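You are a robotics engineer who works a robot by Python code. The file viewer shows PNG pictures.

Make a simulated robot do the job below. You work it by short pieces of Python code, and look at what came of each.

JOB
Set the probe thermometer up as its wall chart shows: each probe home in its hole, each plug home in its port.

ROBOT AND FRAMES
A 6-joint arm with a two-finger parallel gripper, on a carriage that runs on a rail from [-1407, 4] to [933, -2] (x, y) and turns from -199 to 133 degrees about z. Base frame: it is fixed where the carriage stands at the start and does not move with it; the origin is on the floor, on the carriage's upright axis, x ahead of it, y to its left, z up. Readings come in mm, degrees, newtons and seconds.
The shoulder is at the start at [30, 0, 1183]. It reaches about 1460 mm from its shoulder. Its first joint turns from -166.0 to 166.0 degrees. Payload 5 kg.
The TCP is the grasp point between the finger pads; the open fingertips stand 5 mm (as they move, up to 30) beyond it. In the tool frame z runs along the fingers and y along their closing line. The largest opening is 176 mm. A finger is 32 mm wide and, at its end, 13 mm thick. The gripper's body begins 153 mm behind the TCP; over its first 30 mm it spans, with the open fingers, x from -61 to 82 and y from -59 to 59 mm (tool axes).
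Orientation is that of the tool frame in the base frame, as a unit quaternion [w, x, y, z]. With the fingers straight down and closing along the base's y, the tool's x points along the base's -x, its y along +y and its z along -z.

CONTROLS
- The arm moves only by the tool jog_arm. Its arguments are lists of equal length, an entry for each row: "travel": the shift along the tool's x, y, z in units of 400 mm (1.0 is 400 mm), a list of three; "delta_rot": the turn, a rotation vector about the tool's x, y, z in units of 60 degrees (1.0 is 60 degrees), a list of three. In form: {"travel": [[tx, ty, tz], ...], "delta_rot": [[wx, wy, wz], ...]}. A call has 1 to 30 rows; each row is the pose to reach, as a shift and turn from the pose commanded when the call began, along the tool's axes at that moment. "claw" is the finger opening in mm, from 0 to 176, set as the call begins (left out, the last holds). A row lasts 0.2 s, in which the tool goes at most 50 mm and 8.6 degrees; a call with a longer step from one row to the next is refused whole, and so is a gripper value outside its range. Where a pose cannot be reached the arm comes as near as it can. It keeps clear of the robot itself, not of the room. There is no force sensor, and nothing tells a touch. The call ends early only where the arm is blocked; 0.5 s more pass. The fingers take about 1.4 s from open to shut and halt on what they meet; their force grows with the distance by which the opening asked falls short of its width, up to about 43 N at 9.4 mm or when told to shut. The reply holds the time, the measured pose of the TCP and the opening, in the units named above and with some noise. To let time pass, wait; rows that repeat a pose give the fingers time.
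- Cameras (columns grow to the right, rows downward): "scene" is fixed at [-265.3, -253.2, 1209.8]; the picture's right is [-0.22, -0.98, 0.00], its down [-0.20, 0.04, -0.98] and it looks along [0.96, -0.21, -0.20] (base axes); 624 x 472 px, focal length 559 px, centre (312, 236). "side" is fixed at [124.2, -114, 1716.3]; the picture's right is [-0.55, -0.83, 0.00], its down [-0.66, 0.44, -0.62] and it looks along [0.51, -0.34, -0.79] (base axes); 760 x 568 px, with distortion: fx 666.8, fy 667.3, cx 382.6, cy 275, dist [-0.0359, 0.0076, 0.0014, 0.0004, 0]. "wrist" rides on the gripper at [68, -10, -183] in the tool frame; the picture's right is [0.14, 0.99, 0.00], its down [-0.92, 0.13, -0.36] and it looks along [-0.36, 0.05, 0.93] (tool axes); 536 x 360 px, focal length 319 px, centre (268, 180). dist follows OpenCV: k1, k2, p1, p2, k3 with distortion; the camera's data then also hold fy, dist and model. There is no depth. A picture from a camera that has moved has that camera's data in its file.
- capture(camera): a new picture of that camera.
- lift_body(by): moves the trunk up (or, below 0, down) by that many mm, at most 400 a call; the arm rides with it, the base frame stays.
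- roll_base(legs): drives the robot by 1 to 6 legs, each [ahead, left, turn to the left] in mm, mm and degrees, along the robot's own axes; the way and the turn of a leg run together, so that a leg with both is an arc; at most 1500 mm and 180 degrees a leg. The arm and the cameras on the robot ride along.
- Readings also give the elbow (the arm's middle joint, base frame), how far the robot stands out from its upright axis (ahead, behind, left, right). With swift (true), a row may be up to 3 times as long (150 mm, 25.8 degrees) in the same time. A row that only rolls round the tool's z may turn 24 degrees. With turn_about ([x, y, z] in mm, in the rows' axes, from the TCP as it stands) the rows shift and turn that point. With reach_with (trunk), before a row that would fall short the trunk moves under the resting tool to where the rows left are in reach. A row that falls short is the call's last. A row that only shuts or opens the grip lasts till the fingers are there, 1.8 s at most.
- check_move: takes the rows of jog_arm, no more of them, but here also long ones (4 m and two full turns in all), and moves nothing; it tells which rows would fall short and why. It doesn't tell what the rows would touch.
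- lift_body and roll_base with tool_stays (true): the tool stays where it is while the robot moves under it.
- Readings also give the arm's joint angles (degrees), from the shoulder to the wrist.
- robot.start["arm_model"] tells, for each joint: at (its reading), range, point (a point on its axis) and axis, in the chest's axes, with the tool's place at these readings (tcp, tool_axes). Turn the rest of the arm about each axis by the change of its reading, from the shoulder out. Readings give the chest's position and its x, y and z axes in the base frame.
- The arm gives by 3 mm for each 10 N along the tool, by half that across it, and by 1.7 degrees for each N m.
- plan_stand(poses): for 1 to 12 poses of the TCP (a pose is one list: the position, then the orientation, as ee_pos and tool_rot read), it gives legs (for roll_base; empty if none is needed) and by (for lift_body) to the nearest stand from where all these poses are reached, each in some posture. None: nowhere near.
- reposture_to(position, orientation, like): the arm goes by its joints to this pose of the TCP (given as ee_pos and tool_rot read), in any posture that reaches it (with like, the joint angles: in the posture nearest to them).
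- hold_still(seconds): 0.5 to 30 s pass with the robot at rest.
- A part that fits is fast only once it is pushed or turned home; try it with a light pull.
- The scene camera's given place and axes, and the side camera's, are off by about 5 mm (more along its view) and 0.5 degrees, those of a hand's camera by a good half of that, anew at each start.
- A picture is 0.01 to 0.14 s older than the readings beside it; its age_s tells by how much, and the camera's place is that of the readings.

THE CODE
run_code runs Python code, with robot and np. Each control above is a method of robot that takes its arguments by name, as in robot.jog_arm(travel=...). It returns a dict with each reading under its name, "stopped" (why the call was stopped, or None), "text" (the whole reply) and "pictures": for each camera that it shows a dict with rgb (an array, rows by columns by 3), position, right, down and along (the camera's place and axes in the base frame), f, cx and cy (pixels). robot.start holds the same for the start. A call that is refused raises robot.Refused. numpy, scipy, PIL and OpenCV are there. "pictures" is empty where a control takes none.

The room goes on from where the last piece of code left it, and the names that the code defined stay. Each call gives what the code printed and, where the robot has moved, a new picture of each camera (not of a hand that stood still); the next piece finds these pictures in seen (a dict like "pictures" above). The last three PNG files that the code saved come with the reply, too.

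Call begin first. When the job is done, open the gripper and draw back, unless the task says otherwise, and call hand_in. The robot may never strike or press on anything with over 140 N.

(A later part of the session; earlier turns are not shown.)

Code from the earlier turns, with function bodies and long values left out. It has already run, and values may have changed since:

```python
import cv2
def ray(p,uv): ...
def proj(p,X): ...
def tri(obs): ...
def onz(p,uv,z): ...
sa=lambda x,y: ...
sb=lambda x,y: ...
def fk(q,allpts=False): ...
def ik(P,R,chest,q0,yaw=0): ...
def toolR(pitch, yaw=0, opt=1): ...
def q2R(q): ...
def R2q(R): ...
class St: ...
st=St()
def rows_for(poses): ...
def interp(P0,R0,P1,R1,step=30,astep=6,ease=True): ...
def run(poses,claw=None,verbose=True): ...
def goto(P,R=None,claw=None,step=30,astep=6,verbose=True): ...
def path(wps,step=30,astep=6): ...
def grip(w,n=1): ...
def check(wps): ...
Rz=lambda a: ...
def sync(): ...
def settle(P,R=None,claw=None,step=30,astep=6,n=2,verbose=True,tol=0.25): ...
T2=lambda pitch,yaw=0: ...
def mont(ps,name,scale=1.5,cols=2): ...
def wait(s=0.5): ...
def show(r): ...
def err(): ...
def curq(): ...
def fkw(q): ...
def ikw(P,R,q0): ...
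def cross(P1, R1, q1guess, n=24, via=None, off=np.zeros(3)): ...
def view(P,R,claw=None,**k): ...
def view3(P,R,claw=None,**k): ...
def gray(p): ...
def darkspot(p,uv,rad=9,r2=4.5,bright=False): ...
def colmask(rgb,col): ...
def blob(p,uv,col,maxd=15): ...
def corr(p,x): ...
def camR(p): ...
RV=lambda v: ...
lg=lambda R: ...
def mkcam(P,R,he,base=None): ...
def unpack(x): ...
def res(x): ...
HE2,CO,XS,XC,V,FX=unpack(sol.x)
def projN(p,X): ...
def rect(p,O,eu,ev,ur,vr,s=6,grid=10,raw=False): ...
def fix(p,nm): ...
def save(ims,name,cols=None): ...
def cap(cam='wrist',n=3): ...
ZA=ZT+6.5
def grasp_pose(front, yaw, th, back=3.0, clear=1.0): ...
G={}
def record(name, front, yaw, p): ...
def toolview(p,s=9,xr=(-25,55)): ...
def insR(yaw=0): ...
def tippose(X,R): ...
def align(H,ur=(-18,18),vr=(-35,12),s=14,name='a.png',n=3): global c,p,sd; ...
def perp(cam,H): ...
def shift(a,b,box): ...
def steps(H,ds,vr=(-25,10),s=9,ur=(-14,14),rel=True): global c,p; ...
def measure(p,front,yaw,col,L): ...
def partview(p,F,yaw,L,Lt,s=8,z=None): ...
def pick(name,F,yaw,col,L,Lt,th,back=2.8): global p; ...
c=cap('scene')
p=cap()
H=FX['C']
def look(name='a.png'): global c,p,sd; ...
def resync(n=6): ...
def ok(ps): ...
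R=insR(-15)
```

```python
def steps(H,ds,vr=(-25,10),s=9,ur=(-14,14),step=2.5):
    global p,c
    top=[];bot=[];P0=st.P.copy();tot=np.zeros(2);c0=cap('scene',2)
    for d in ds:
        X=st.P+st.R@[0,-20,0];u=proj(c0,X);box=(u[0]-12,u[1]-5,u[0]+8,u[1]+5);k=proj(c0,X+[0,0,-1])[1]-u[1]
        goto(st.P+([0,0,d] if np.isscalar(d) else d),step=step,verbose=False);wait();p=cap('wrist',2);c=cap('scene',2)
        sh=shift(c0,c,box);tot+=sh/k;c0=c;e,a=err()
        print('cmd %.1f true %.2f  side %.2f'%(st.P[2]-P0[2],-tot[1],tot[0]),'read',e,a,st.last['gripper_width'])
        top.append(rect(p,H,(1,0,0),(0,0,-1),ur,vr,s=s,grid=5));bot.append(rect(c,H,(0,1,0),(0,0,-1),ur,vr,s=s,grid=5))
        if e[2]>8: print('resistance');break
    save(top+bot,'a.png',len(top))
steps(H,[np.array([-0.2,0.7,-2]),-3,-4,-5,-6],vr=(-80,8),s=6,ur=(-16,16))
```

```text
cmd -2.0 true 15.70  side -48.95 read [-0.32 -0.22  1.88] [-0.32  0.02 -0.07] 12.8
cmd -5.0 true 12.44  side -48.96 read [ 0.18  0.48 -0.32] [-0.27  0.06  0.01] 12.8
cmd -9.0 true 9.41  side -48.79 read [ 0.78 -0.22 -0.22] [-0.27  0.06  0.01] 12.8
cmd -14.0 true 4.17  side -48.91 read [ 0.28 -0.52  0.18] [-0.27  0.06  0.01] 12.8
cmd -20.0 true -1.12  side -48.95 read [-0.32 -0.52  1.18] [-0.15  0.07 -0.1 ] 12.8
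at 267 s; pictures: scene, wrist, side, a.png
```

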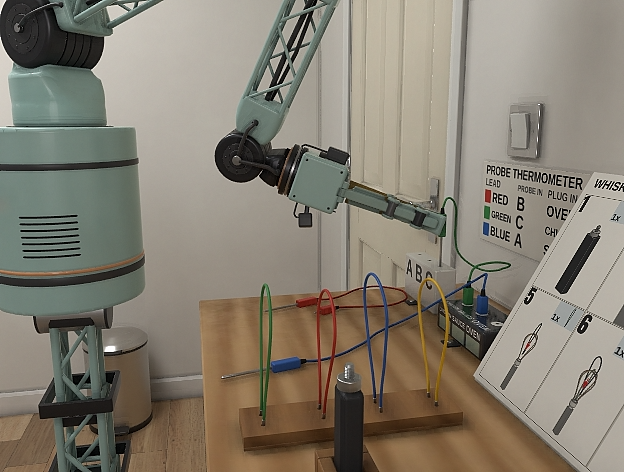

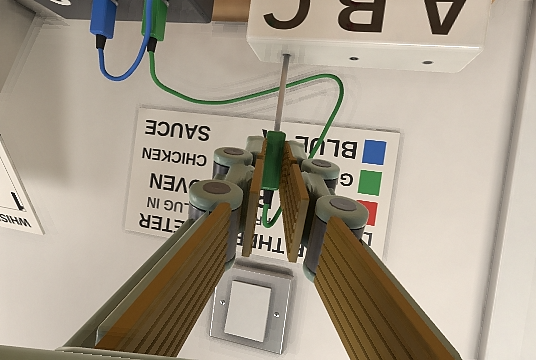

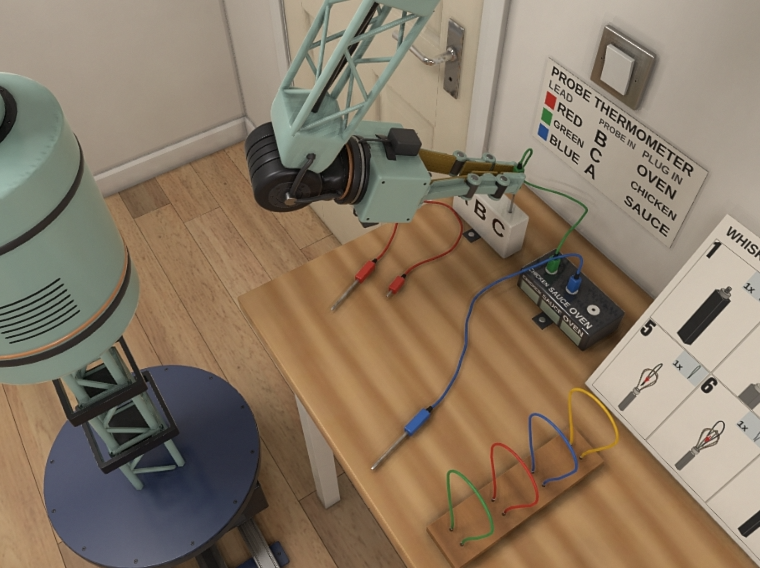

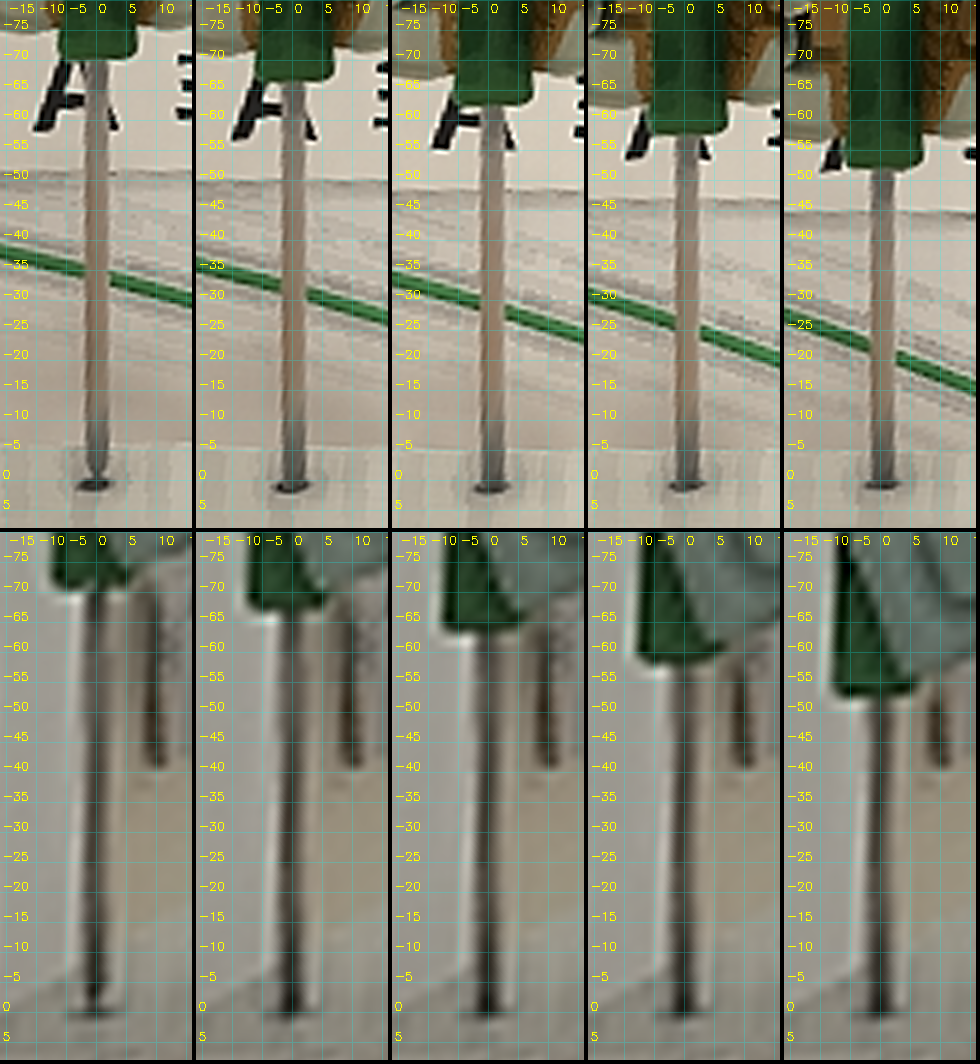

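```python
def shift(a,b,box,m=12):
    x0,y0,x1,y1=[int(round(v)) for v in box]
    A=gray(a).astype(np.float32);B=gray(b).astype(np.float32)
    T=A[y0:y1,x0:x1]
    X0,Y0=max(0,x0-4),max(0,y0-m)
    S=B[Y0:y1+m,X0:x1+4];rr=cv2.matchTemplate(S,T,cv2.TM_CCOEFF_NORMED);_,mx,_,l=cv2.minMaxLoc(rr)
    M=np.array([[1,0,l[0]+X0],[0,1,l[1]+Y0]],np.float32)
    try: cc_,M=cv2.findTransformECC(T,B,M,cv2.MOTION_TRANSLATION,(3,60,1e-5),None,3)
    except Exception as e: pass
    return M[:,2]-[x0,y0]
steps(H,[-6,-6,-6,-6,-6,-6,-6,-5],vr=(-60,8),s=6,ur=(-16,16),step=3)
```

```text
cmd -6.0 true -6.73  side 0.16 read [ 0.28  0.08 -0.02] [-0.21  0.03 -0.18] 12.8
cmd -12.0 true -12.07  side -0.28 read [ 0.48 -0.32  0.58] [-0.32  0.14 -0.03] 12.8
cmd -18.0 true -17.68  side -0.47 read [ 1.58  0.48 -0.82] [-0.36  0.23 -0.2 ] 12.8
cmd -24.0 true -22.75  side -0.36 read [ 0.08 -1.02  0.88] [-0.32  0.14 -0.03] 12.8
cmd -30.0 true -28.01  side -0.42 read [-0.42  0.78  2.28] [-0.36  0.23 -0.2 ] 12.8
cmd -36.0 true -32.77  side -0.72 read [ 0.08 -0.12  2.08] [-0.58  0.26 -0.21] 12.8
cmd -42.0 true -39.23  side -0.61 read [ 0.18 -0.12  0.88] [-0.57  0.04  0.05] 12.8
cmd -47.0 true -44.12  side -0.30 read [-0.22  0.88  0.48] [-0.34  0.01  0.06] 12.8
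at 277 s; pictures: scene, wrist, side, a.png
```

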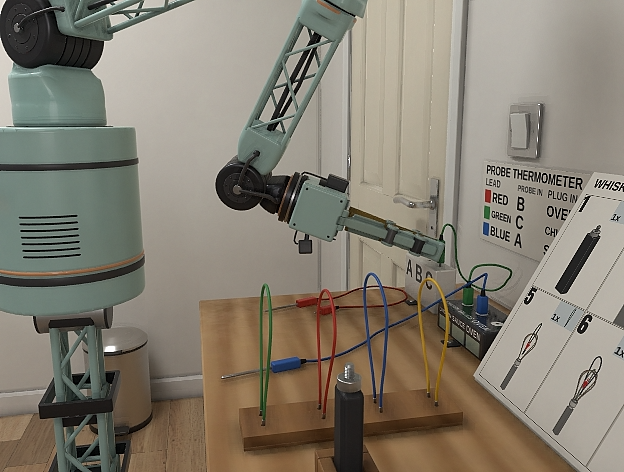

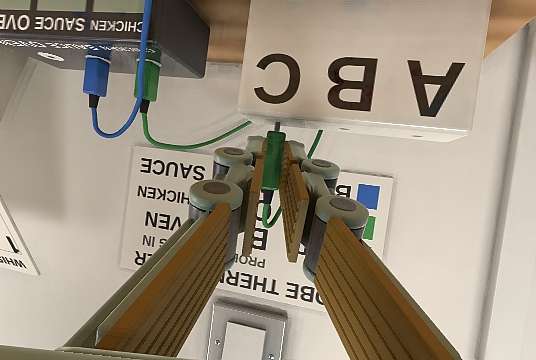

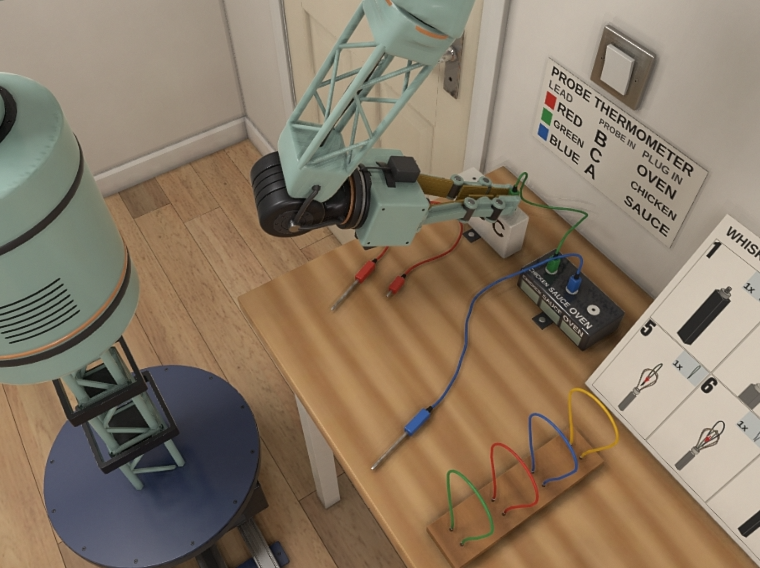

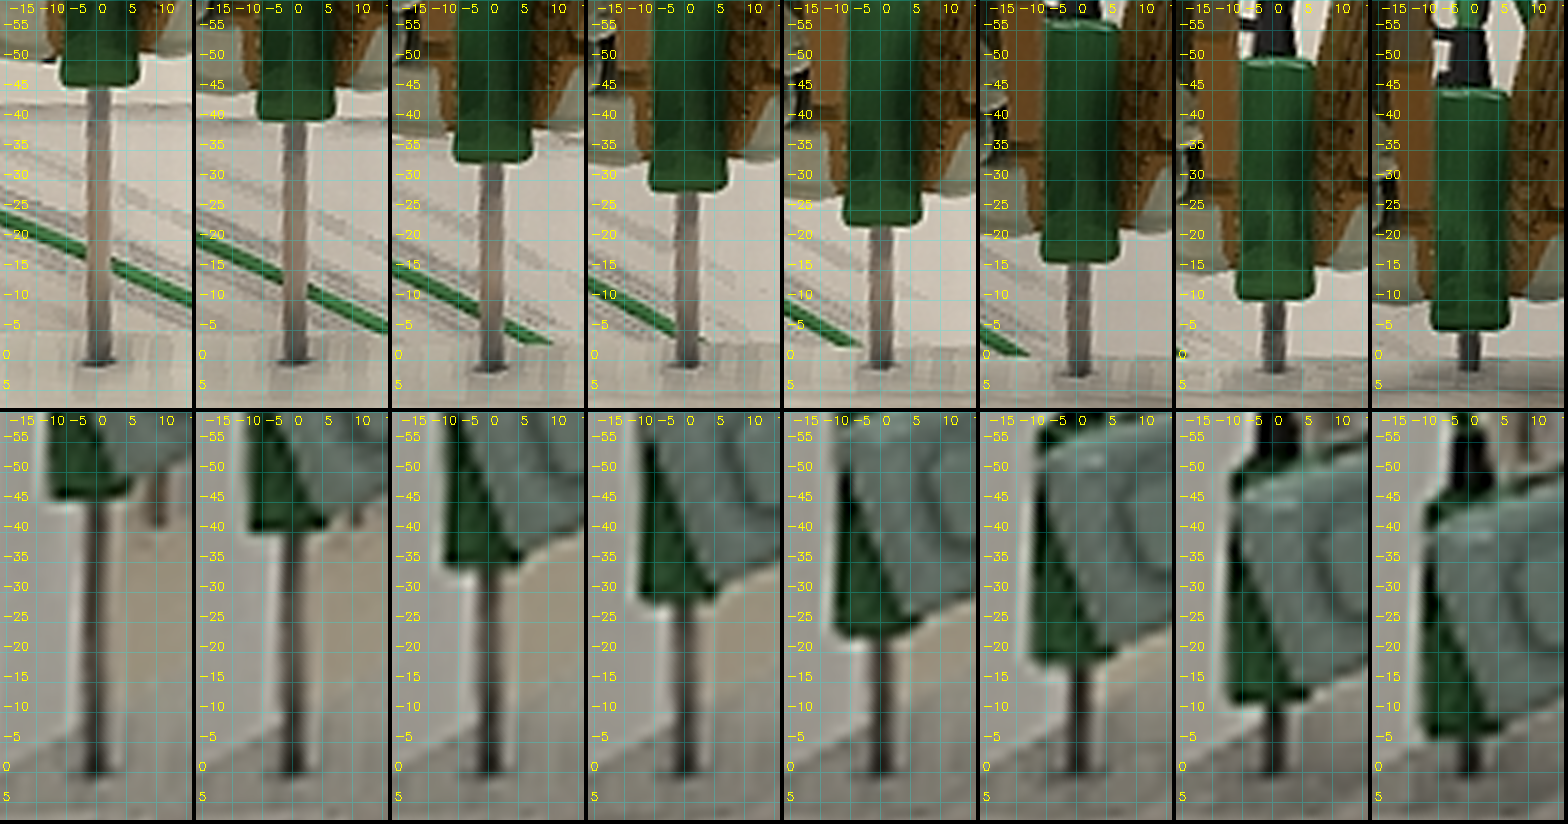

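```python
steps(H,[-3,-3,-2,-1.5,-1.5,-1],s=10)
```

```text
cmd -3.0 true -1.84  side 0.10 read [ 0.08 -0.02  2.88] [-0.38  0.1  -0.11] 12.8
cmd -6.0 true -4.99  side 0.13 read [0.38 0.58 0.88] [-0.32  0.14 -0.03] 12.8
cmd -8.0 true -5.87  side 0.27 read [ 0.48 -1.02  1.88] [-0.38  0.1  -0.11] 12.8
cmd -9.5 true -6.03  side -0.12 read [ 0.58 -0.72  3.18] [-0.55  0.17 -0.04] 12.8
cmd -11.0 true -5.80  side -0.15 read [ 0.58 -0.72  4.68] [-0.61  0.24 -0.08] 12.8
cmd -12.0 true -5.49  side -0.05 read [ 0.68 -0.62  5.68] [-0.76  0.33 -0.14] 12.8
at 284 s; pictures: scene, wrist, side, a.png
```

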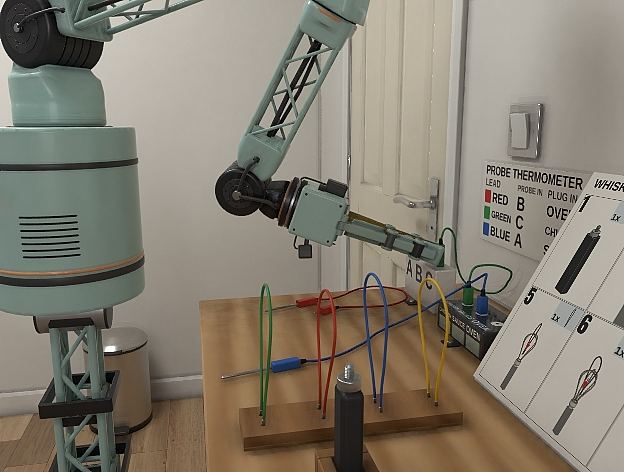

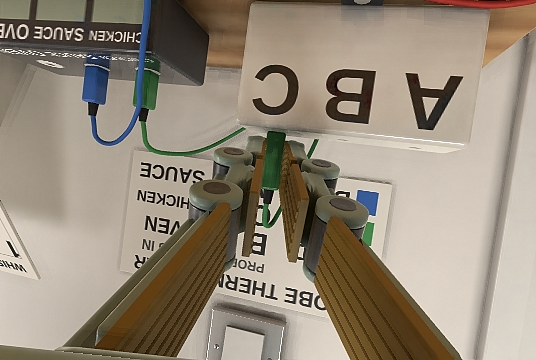

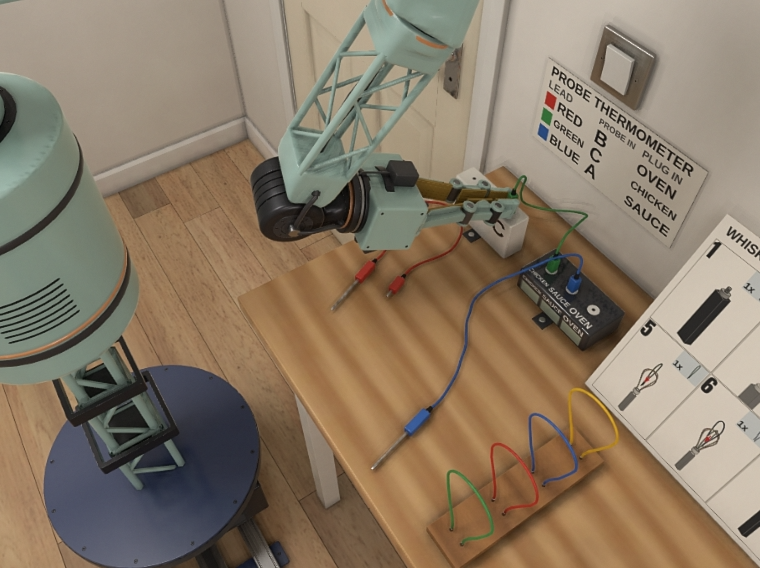

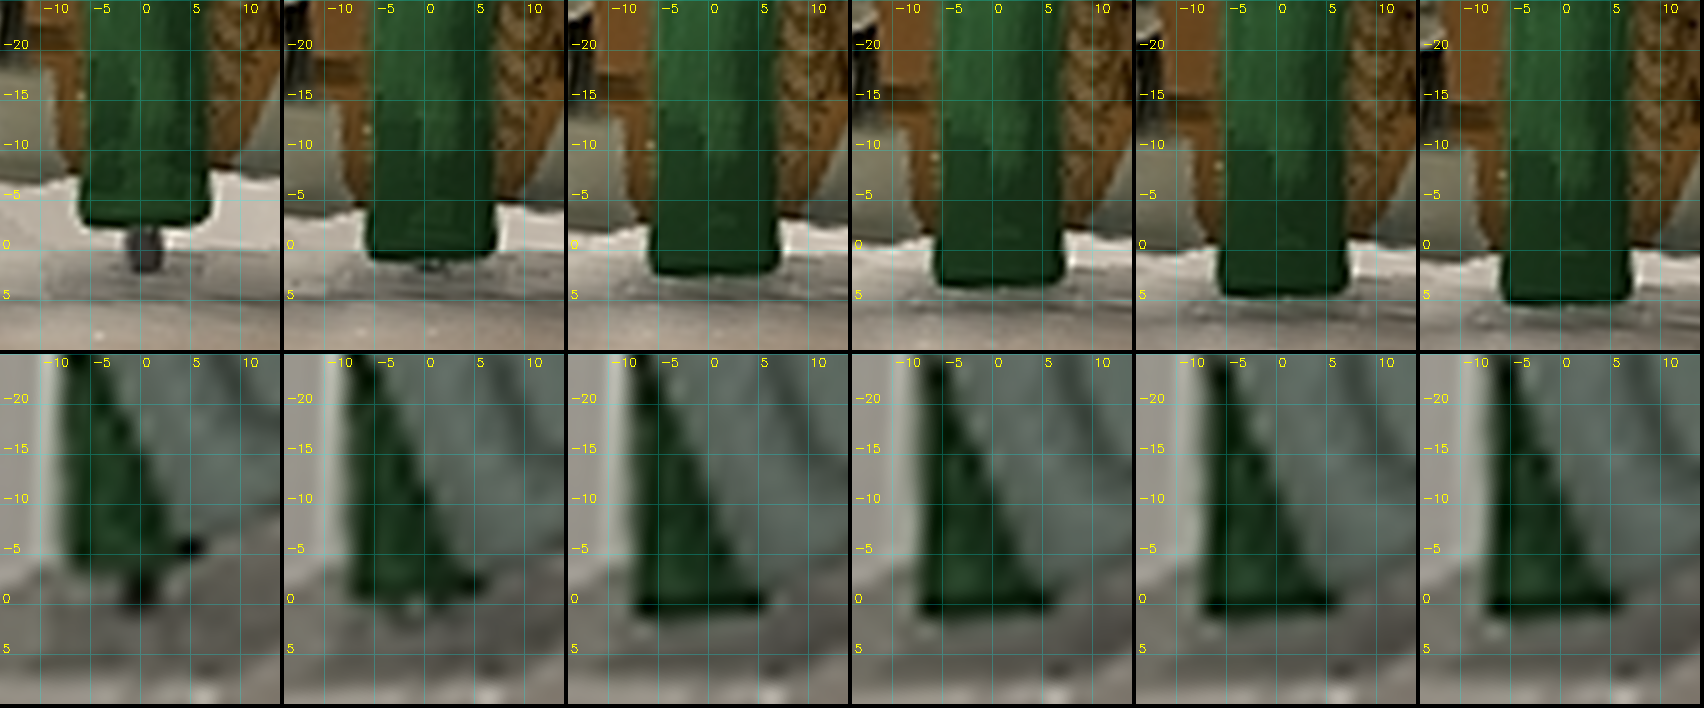

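```python
steps(H,[6.1,0.9,-4.5,3.4],s=10)
grip(26);wait()
goto(st.P-st.R[:,2]*32*[1,1,0]+[0,0,12],step=8);wait()
p=cap();c=cap('scene')
save([rect(p,H,(1,0,0),(0,0,-1),(-25,25),(-55,12),s=10,grid=5),rect(c,H,(0,1,0),(0,0,-1),(-25,25),(-55,12),s=10,grid=5)],'b.png');print(st.last['joint angles'])
```

```text
cmd 6.1 true 0.68  side 0.82 read [ 0.48 -1.12 -0.22] [-0.27  0.06  0.01] 12.8
cmd 7.0 true 0.97  side 1.19 read [ 0.38 -1.32 -1.02] [-0.04  0.03  0.01] 12.8
cmd 2.5 true 1.32  side 1.00 read [ 0.48 -0.82  3.28] [-0.55  0.17 -0.04] 12.8
cmd 5.9 true 1.70  side 1.41 read [ 0.38 -1.12 -0.02] [-0.28 -0.03 -0.13] 12.8
at [ 618.6 -646.3  989.1] err [ 0.48 -1.02 -0.02] [-0.28 -0.03 -0.13] w 25.7 q [126.9, 72.7, 0.0, 138.5, -21.2, -99.3, -11.4] t 288.9
at [ 625.4 -617.  1001.3] err [-0.5  -0.75  0.18] [-0.12 -0.02  0.06] w 25.7 q [128.6, 72.9, 0.0, 142.1, -23.0, -102.4, -13.8] t 290.9
[128.7, 72.9, 0.0, 142.1, -23.1, -102.5, -13.8]
at 291 s; pictures: scene, wrist, side, a.png, b.png
```

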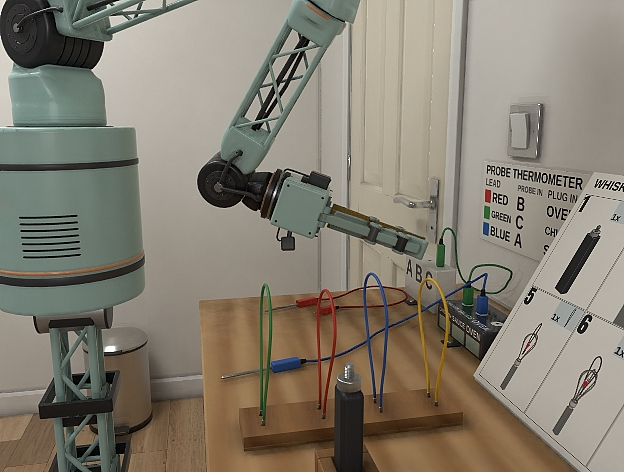

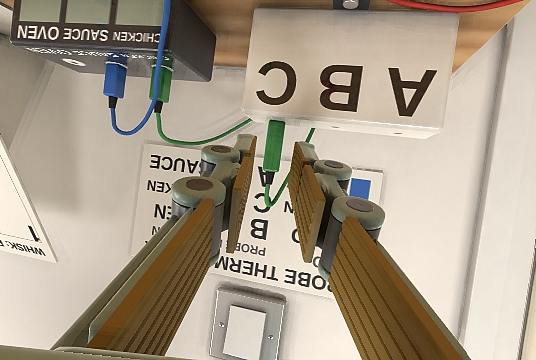

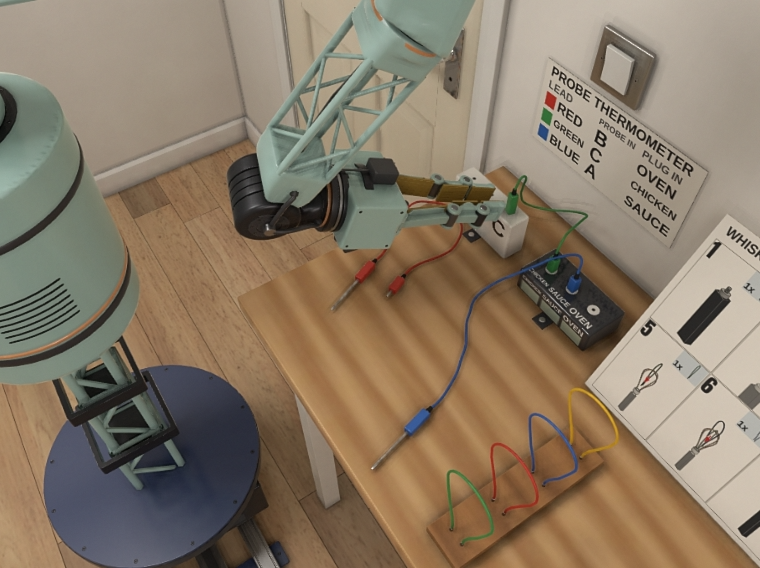

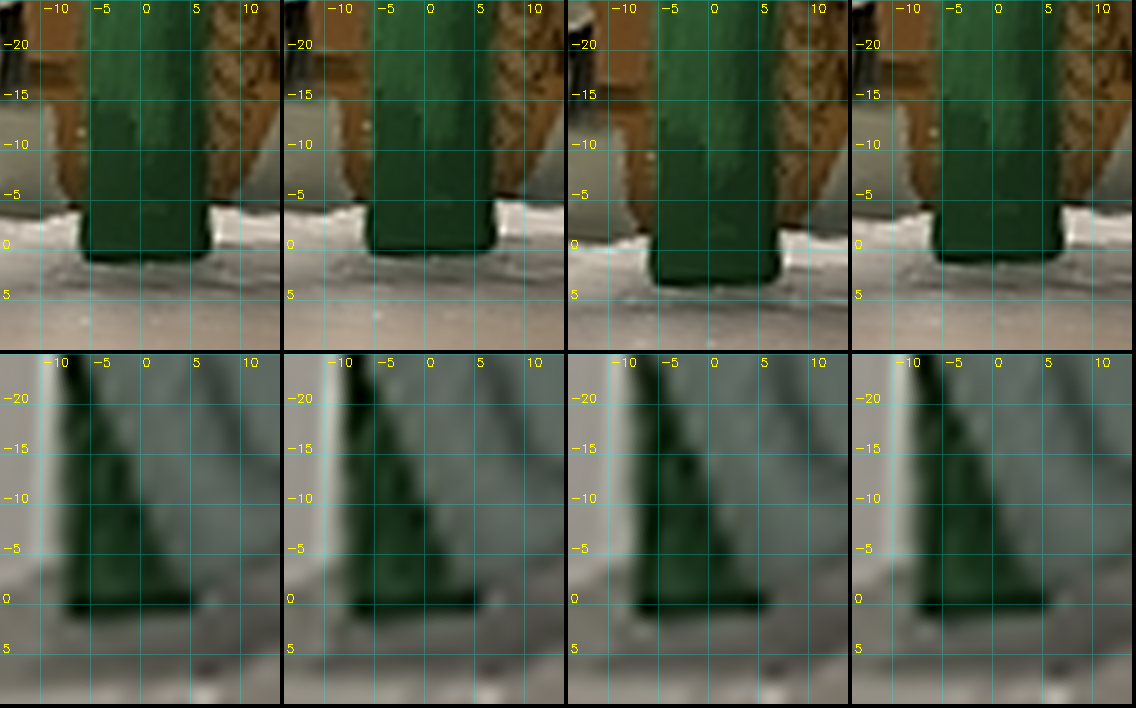

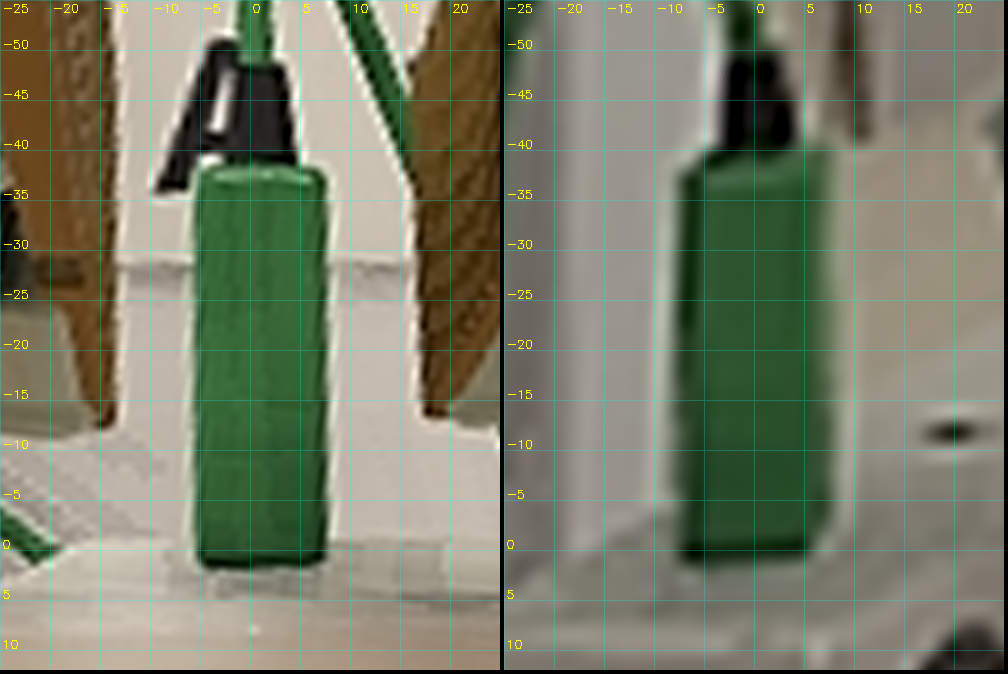

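```python
run(ok(path([(st.P+[-30,0,60],T2(65,-5))],step=15)))
F,yaw=np.array([680,-429.5]),22.
P,R=grasp_pose(F,yaw,20,back=5)
ps,qs=cross(P+[-20,-20,130],R,[113,45,120,-30,30,-20]);print(qs[[0,4,8,12,16,20,-1]])
run(ok(ps),claw=28)
run(ok(path([(P+[0,0,80],R),(P+[0,0,25],R)],step=15)));wait();p=cap()
F,yaw=measure(p,F,yaw,'r',40)
save([partview(p,F,yaw,40,70,7),partview(p,F,yaw,40,70,7,ZA)],'a.png')
```

```text
at [ 596.2 -615.4 1061.9] err [0.3  0.85 0.78] [-0.26  0.07 -0.03] w 25.7 q [136.8, 60.8, 0.0, 140.6, -38.1, -81.6, -14.3] t 292.9
[[136.54  58.56 140.96 -37.63 -76.6  -14.26]
 [134.61  51.34 141.36 -36.21 -58.15 -14.75]
 [131.19  45.66 140.01 -34.79 -39.71 -15.24]
 [126.69  42.   137.23 -33.37 -21.26 -15.73]
 [121.56  40.73 133.2  -31.94  -2.81 -16.22]
 [116.33  42.05 128.01 -30.52  15.64 -16.71]
 [112.64  44.8  123.41 -29.46  29.48 -17.08]]
at [ 670.2 -476.4 1040.5] err [-0.64 -0.08 -1.2 ] [-0.3  -0.21 -0.01] w 28.0 q [112.8, 44.9, 0.0, 123.6, -29.3, 28.9, -17.2] t 298.3
at [ 690.3 -456.   936.4] err [-0.54  0.32 -0.3 ] [-0.14 -0.18 -0.01] w 28.0 q [111.7, 54.4, 0.0, 125.2, -43.0, 20.0, -1.1] t 300.4
front [ 679.46 -430.36  892.8 ] yaw 22.6 len 39.6 wid 13.3
at 301 s; pictures: scene, wrist, side, a.png
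```

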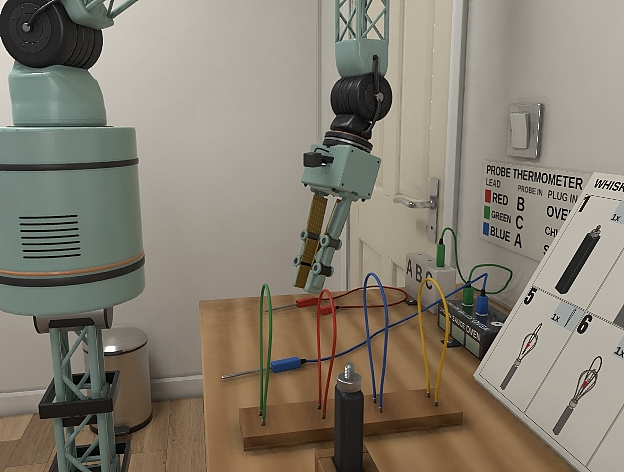

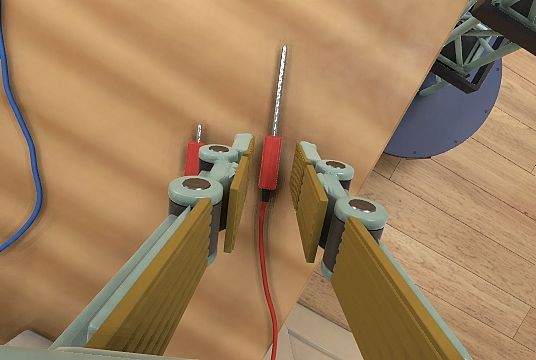

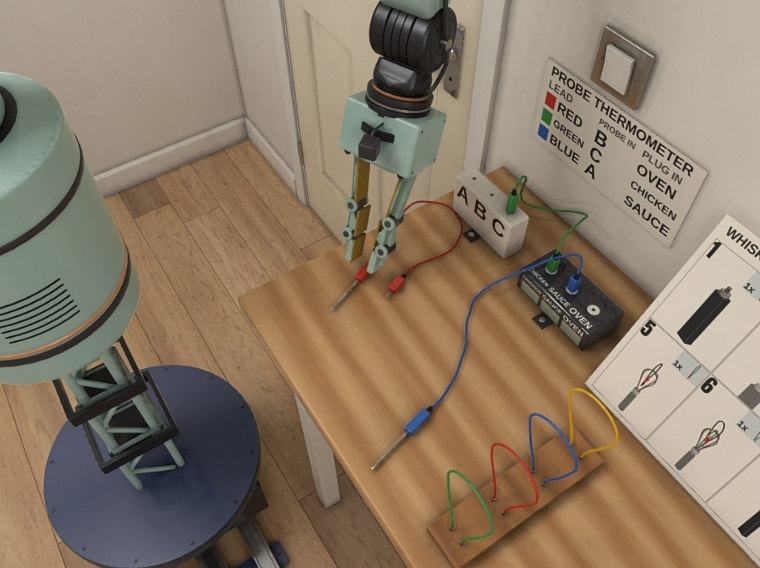

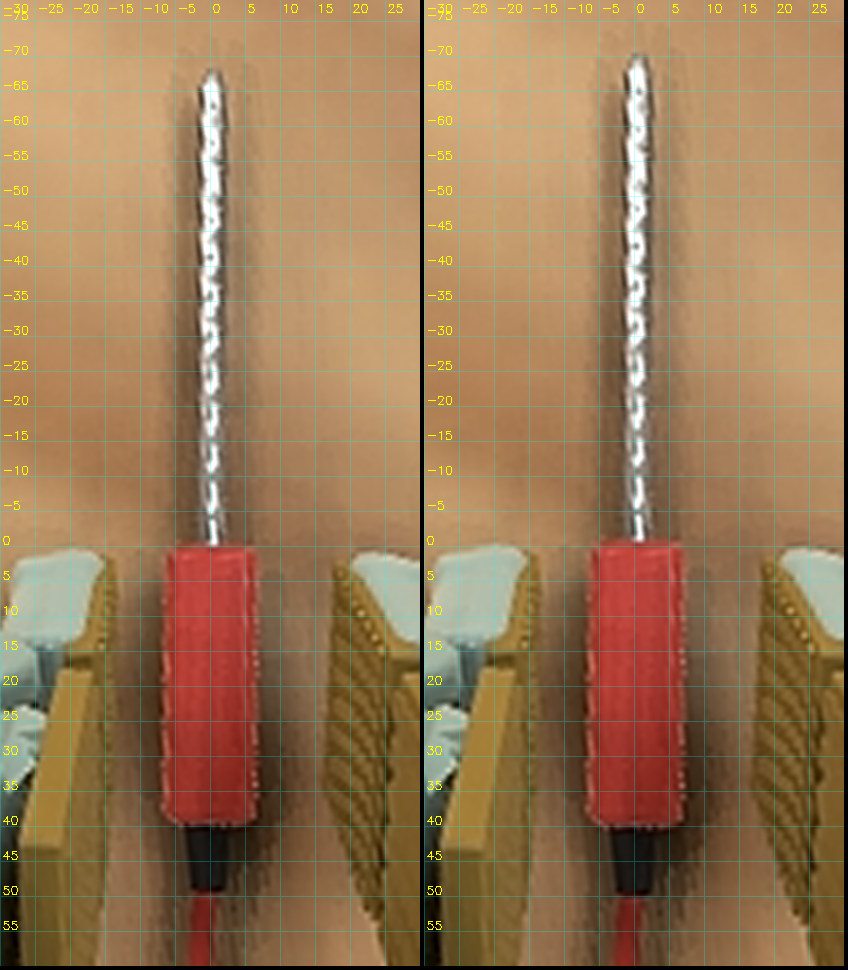

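```python
pick('rprobe',F,22.4,'r',40,70,20,back=5)
G['tip'][1]=0.6
```

```text
at [ 689.4 -458.9  913.3] err [-1.09 -1.79  1.4 ] [-0.41 -0.05 -0.05] w 28.0 q [111.6, 56.6, 0.0, 124.4, -46.4, 18.9, 2.1] t 302.4
front [ 679.73 -429.71  892.8 ] yaw 22.0 len 39.4 wid 13.5
at [ 690.  -457.5  911.8] err [-0.49 -0.39 -0.1 ] [-0.46 -0.16  0.03] w 12.5 q [111.6, 56.7, 0.0, 124.5, -47.2, 18.7, 2.8] t 303.9
{'front': array([19.28,  0.85, 33.55]), 'axis': array([ 0.94, -0.  ,  0.34]), 'name': 'rprobe', 'tip': array([84.16,  0.6 , 57.56]), 'L': 70}
at [ 690.3 -455.7  941.2] err [-0.19  1.41 -0.7 ] [-0.46 -0.16  0.03] w 12.5 q [111.8, 53.8, 0.0, 125.4, -43.1, 20.0, -1.6] t 305.6
at 306 s; pictures: scene, wrist, side, a.png
```

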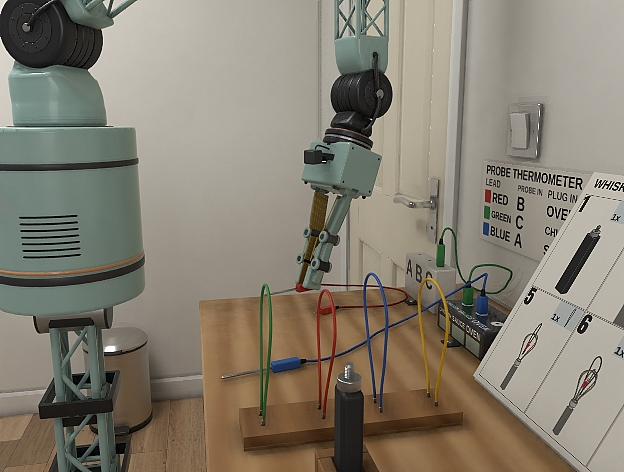

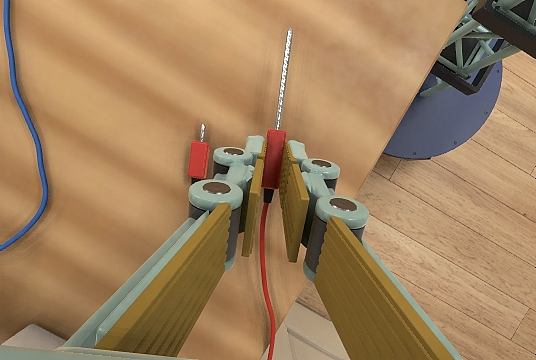

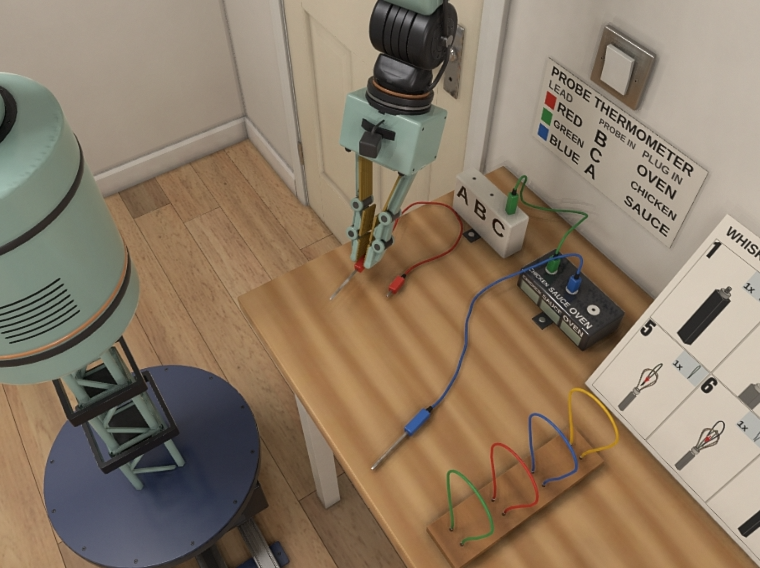

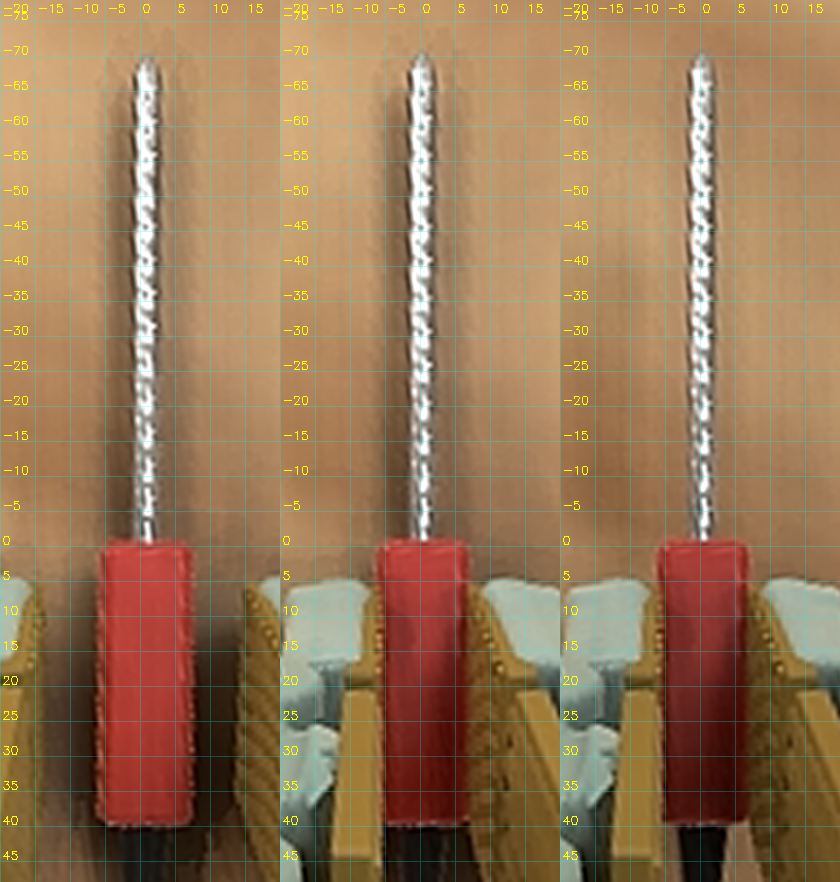

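```python
run(ok(path([(st.P+[-10,-40,75],st.R)],step=15)))
P,R=tippose((665,-642,992),insR(0))
ps,qs=cross(P,R,[134,59,145,-42,-88,-17],off=G['front']);print(qs[[0,6,12,18,-1]])
print(np.array([P_+R_@G['tip'] for P_,R_ in ps])[::4])
run(ok(ps));wait();look()
```

```text
at [ 680.2 -496.  1016.4] err [-0.29  1.11 -0.5 ] [-0.46 -0.16  0.03] w 12.5 q [111.2, 47.5, 0.0, 121.5, -29.2, 28.4, -16.2] t 307.8
[[112.08  45.89 123.48 -29.69  24.1  -16.15]
 [119.5   40.62 134.29 -32.69  -5.66 -16.73]
 [127.27  42.74 141.62 -35.69 -35.42 -17.31]
 [132.79  51.27 145.34 -38.69 -65.18 -17.9 ]
 [134.03  61.73 145.04 -41.18 -89.98 -18.38]]
[[ 642.9  -412.18  989.83]
 [ 643.79 -444.87  981.89]
 [ 646.86 -481.67  977.02]
 [ 651.45 -521.51  975.68]
 [ 656.84 -563.7   978.1 ]
 [ 662.02 -607.82  984.47]]
at [ 663.7 -616.9 1091.4] err [-0.7   0.09 -0.12] [-0.14  0.27 -0.19] w 12.5 q [134.0, 62.0, 0.0, 145.1, -41.1, -90.4, -18.7] t 313.2
at 314 s; pictures: scene, wrist, side, a.png
```

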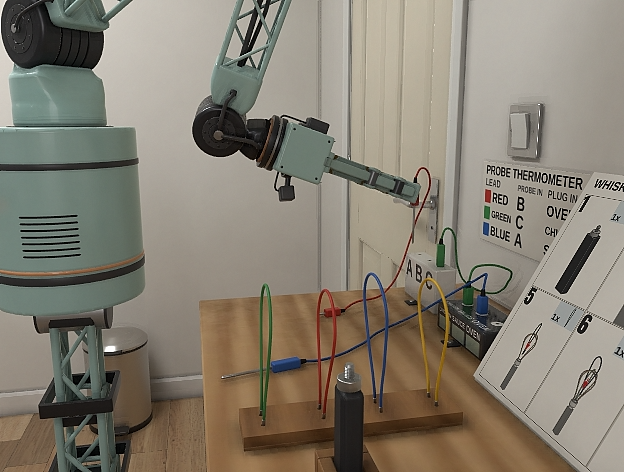

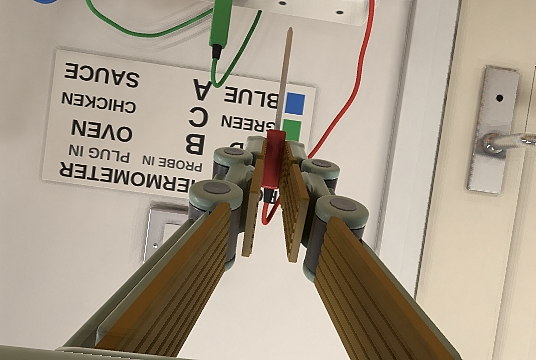

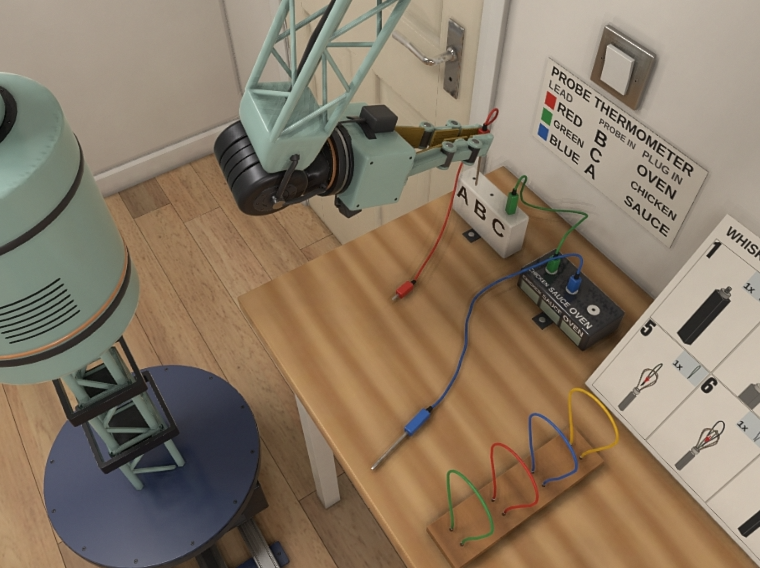

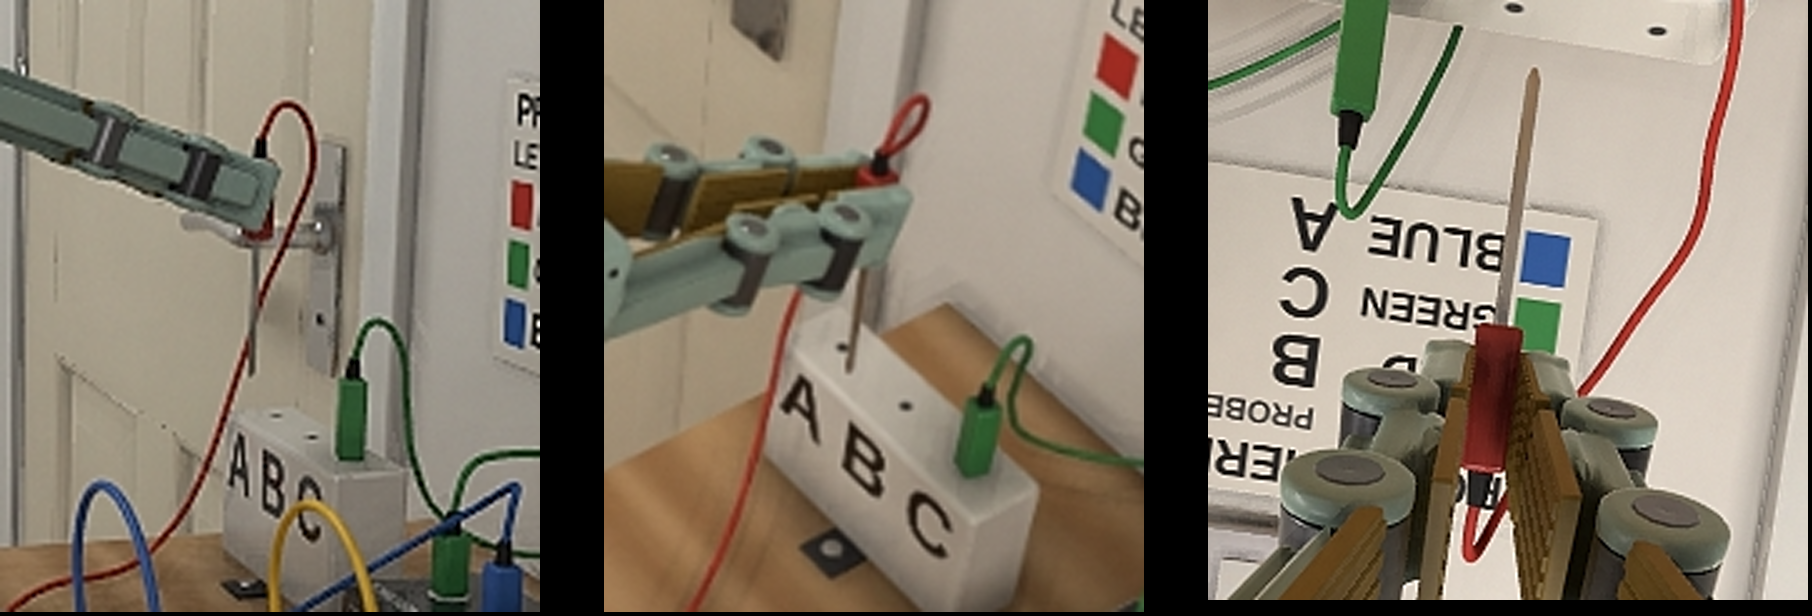

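```python
H=FX['B'];R=insR(0)
run(ok(path([tippose(H+[0.5,0.8,25],R)],step=10)));run(path([tippose(H+[0.5,0.8,6],R)],step=6));wait();look('b.png')
align(H,ur=(-15,15),vr=(-85,10),s=10)
```

```text
at [ 656.8 -644.9 1086.3] err [0.6  0.93 0.88] [-0.43  0.03  0.18] w 12.5 q [132.3, 61.6, 0.0, 141.6, -39.9, -88.0, -15.6] t 314.9
at [ 657.2 -645.8 1068.3] err [1.   0.03 1.88] [-0.32  0.18 -0.03] w 12.5 q [132.2, 63.6, 0.0, 140.8, -39.6, -89.1, -16.4] t 316.2
predicted tip - hole [0.47 0.21 6.2 ] side dir [0.72 0.69 0.  ]
at 317 s; pictures: scene, wrist, side, b.png, a.png
```

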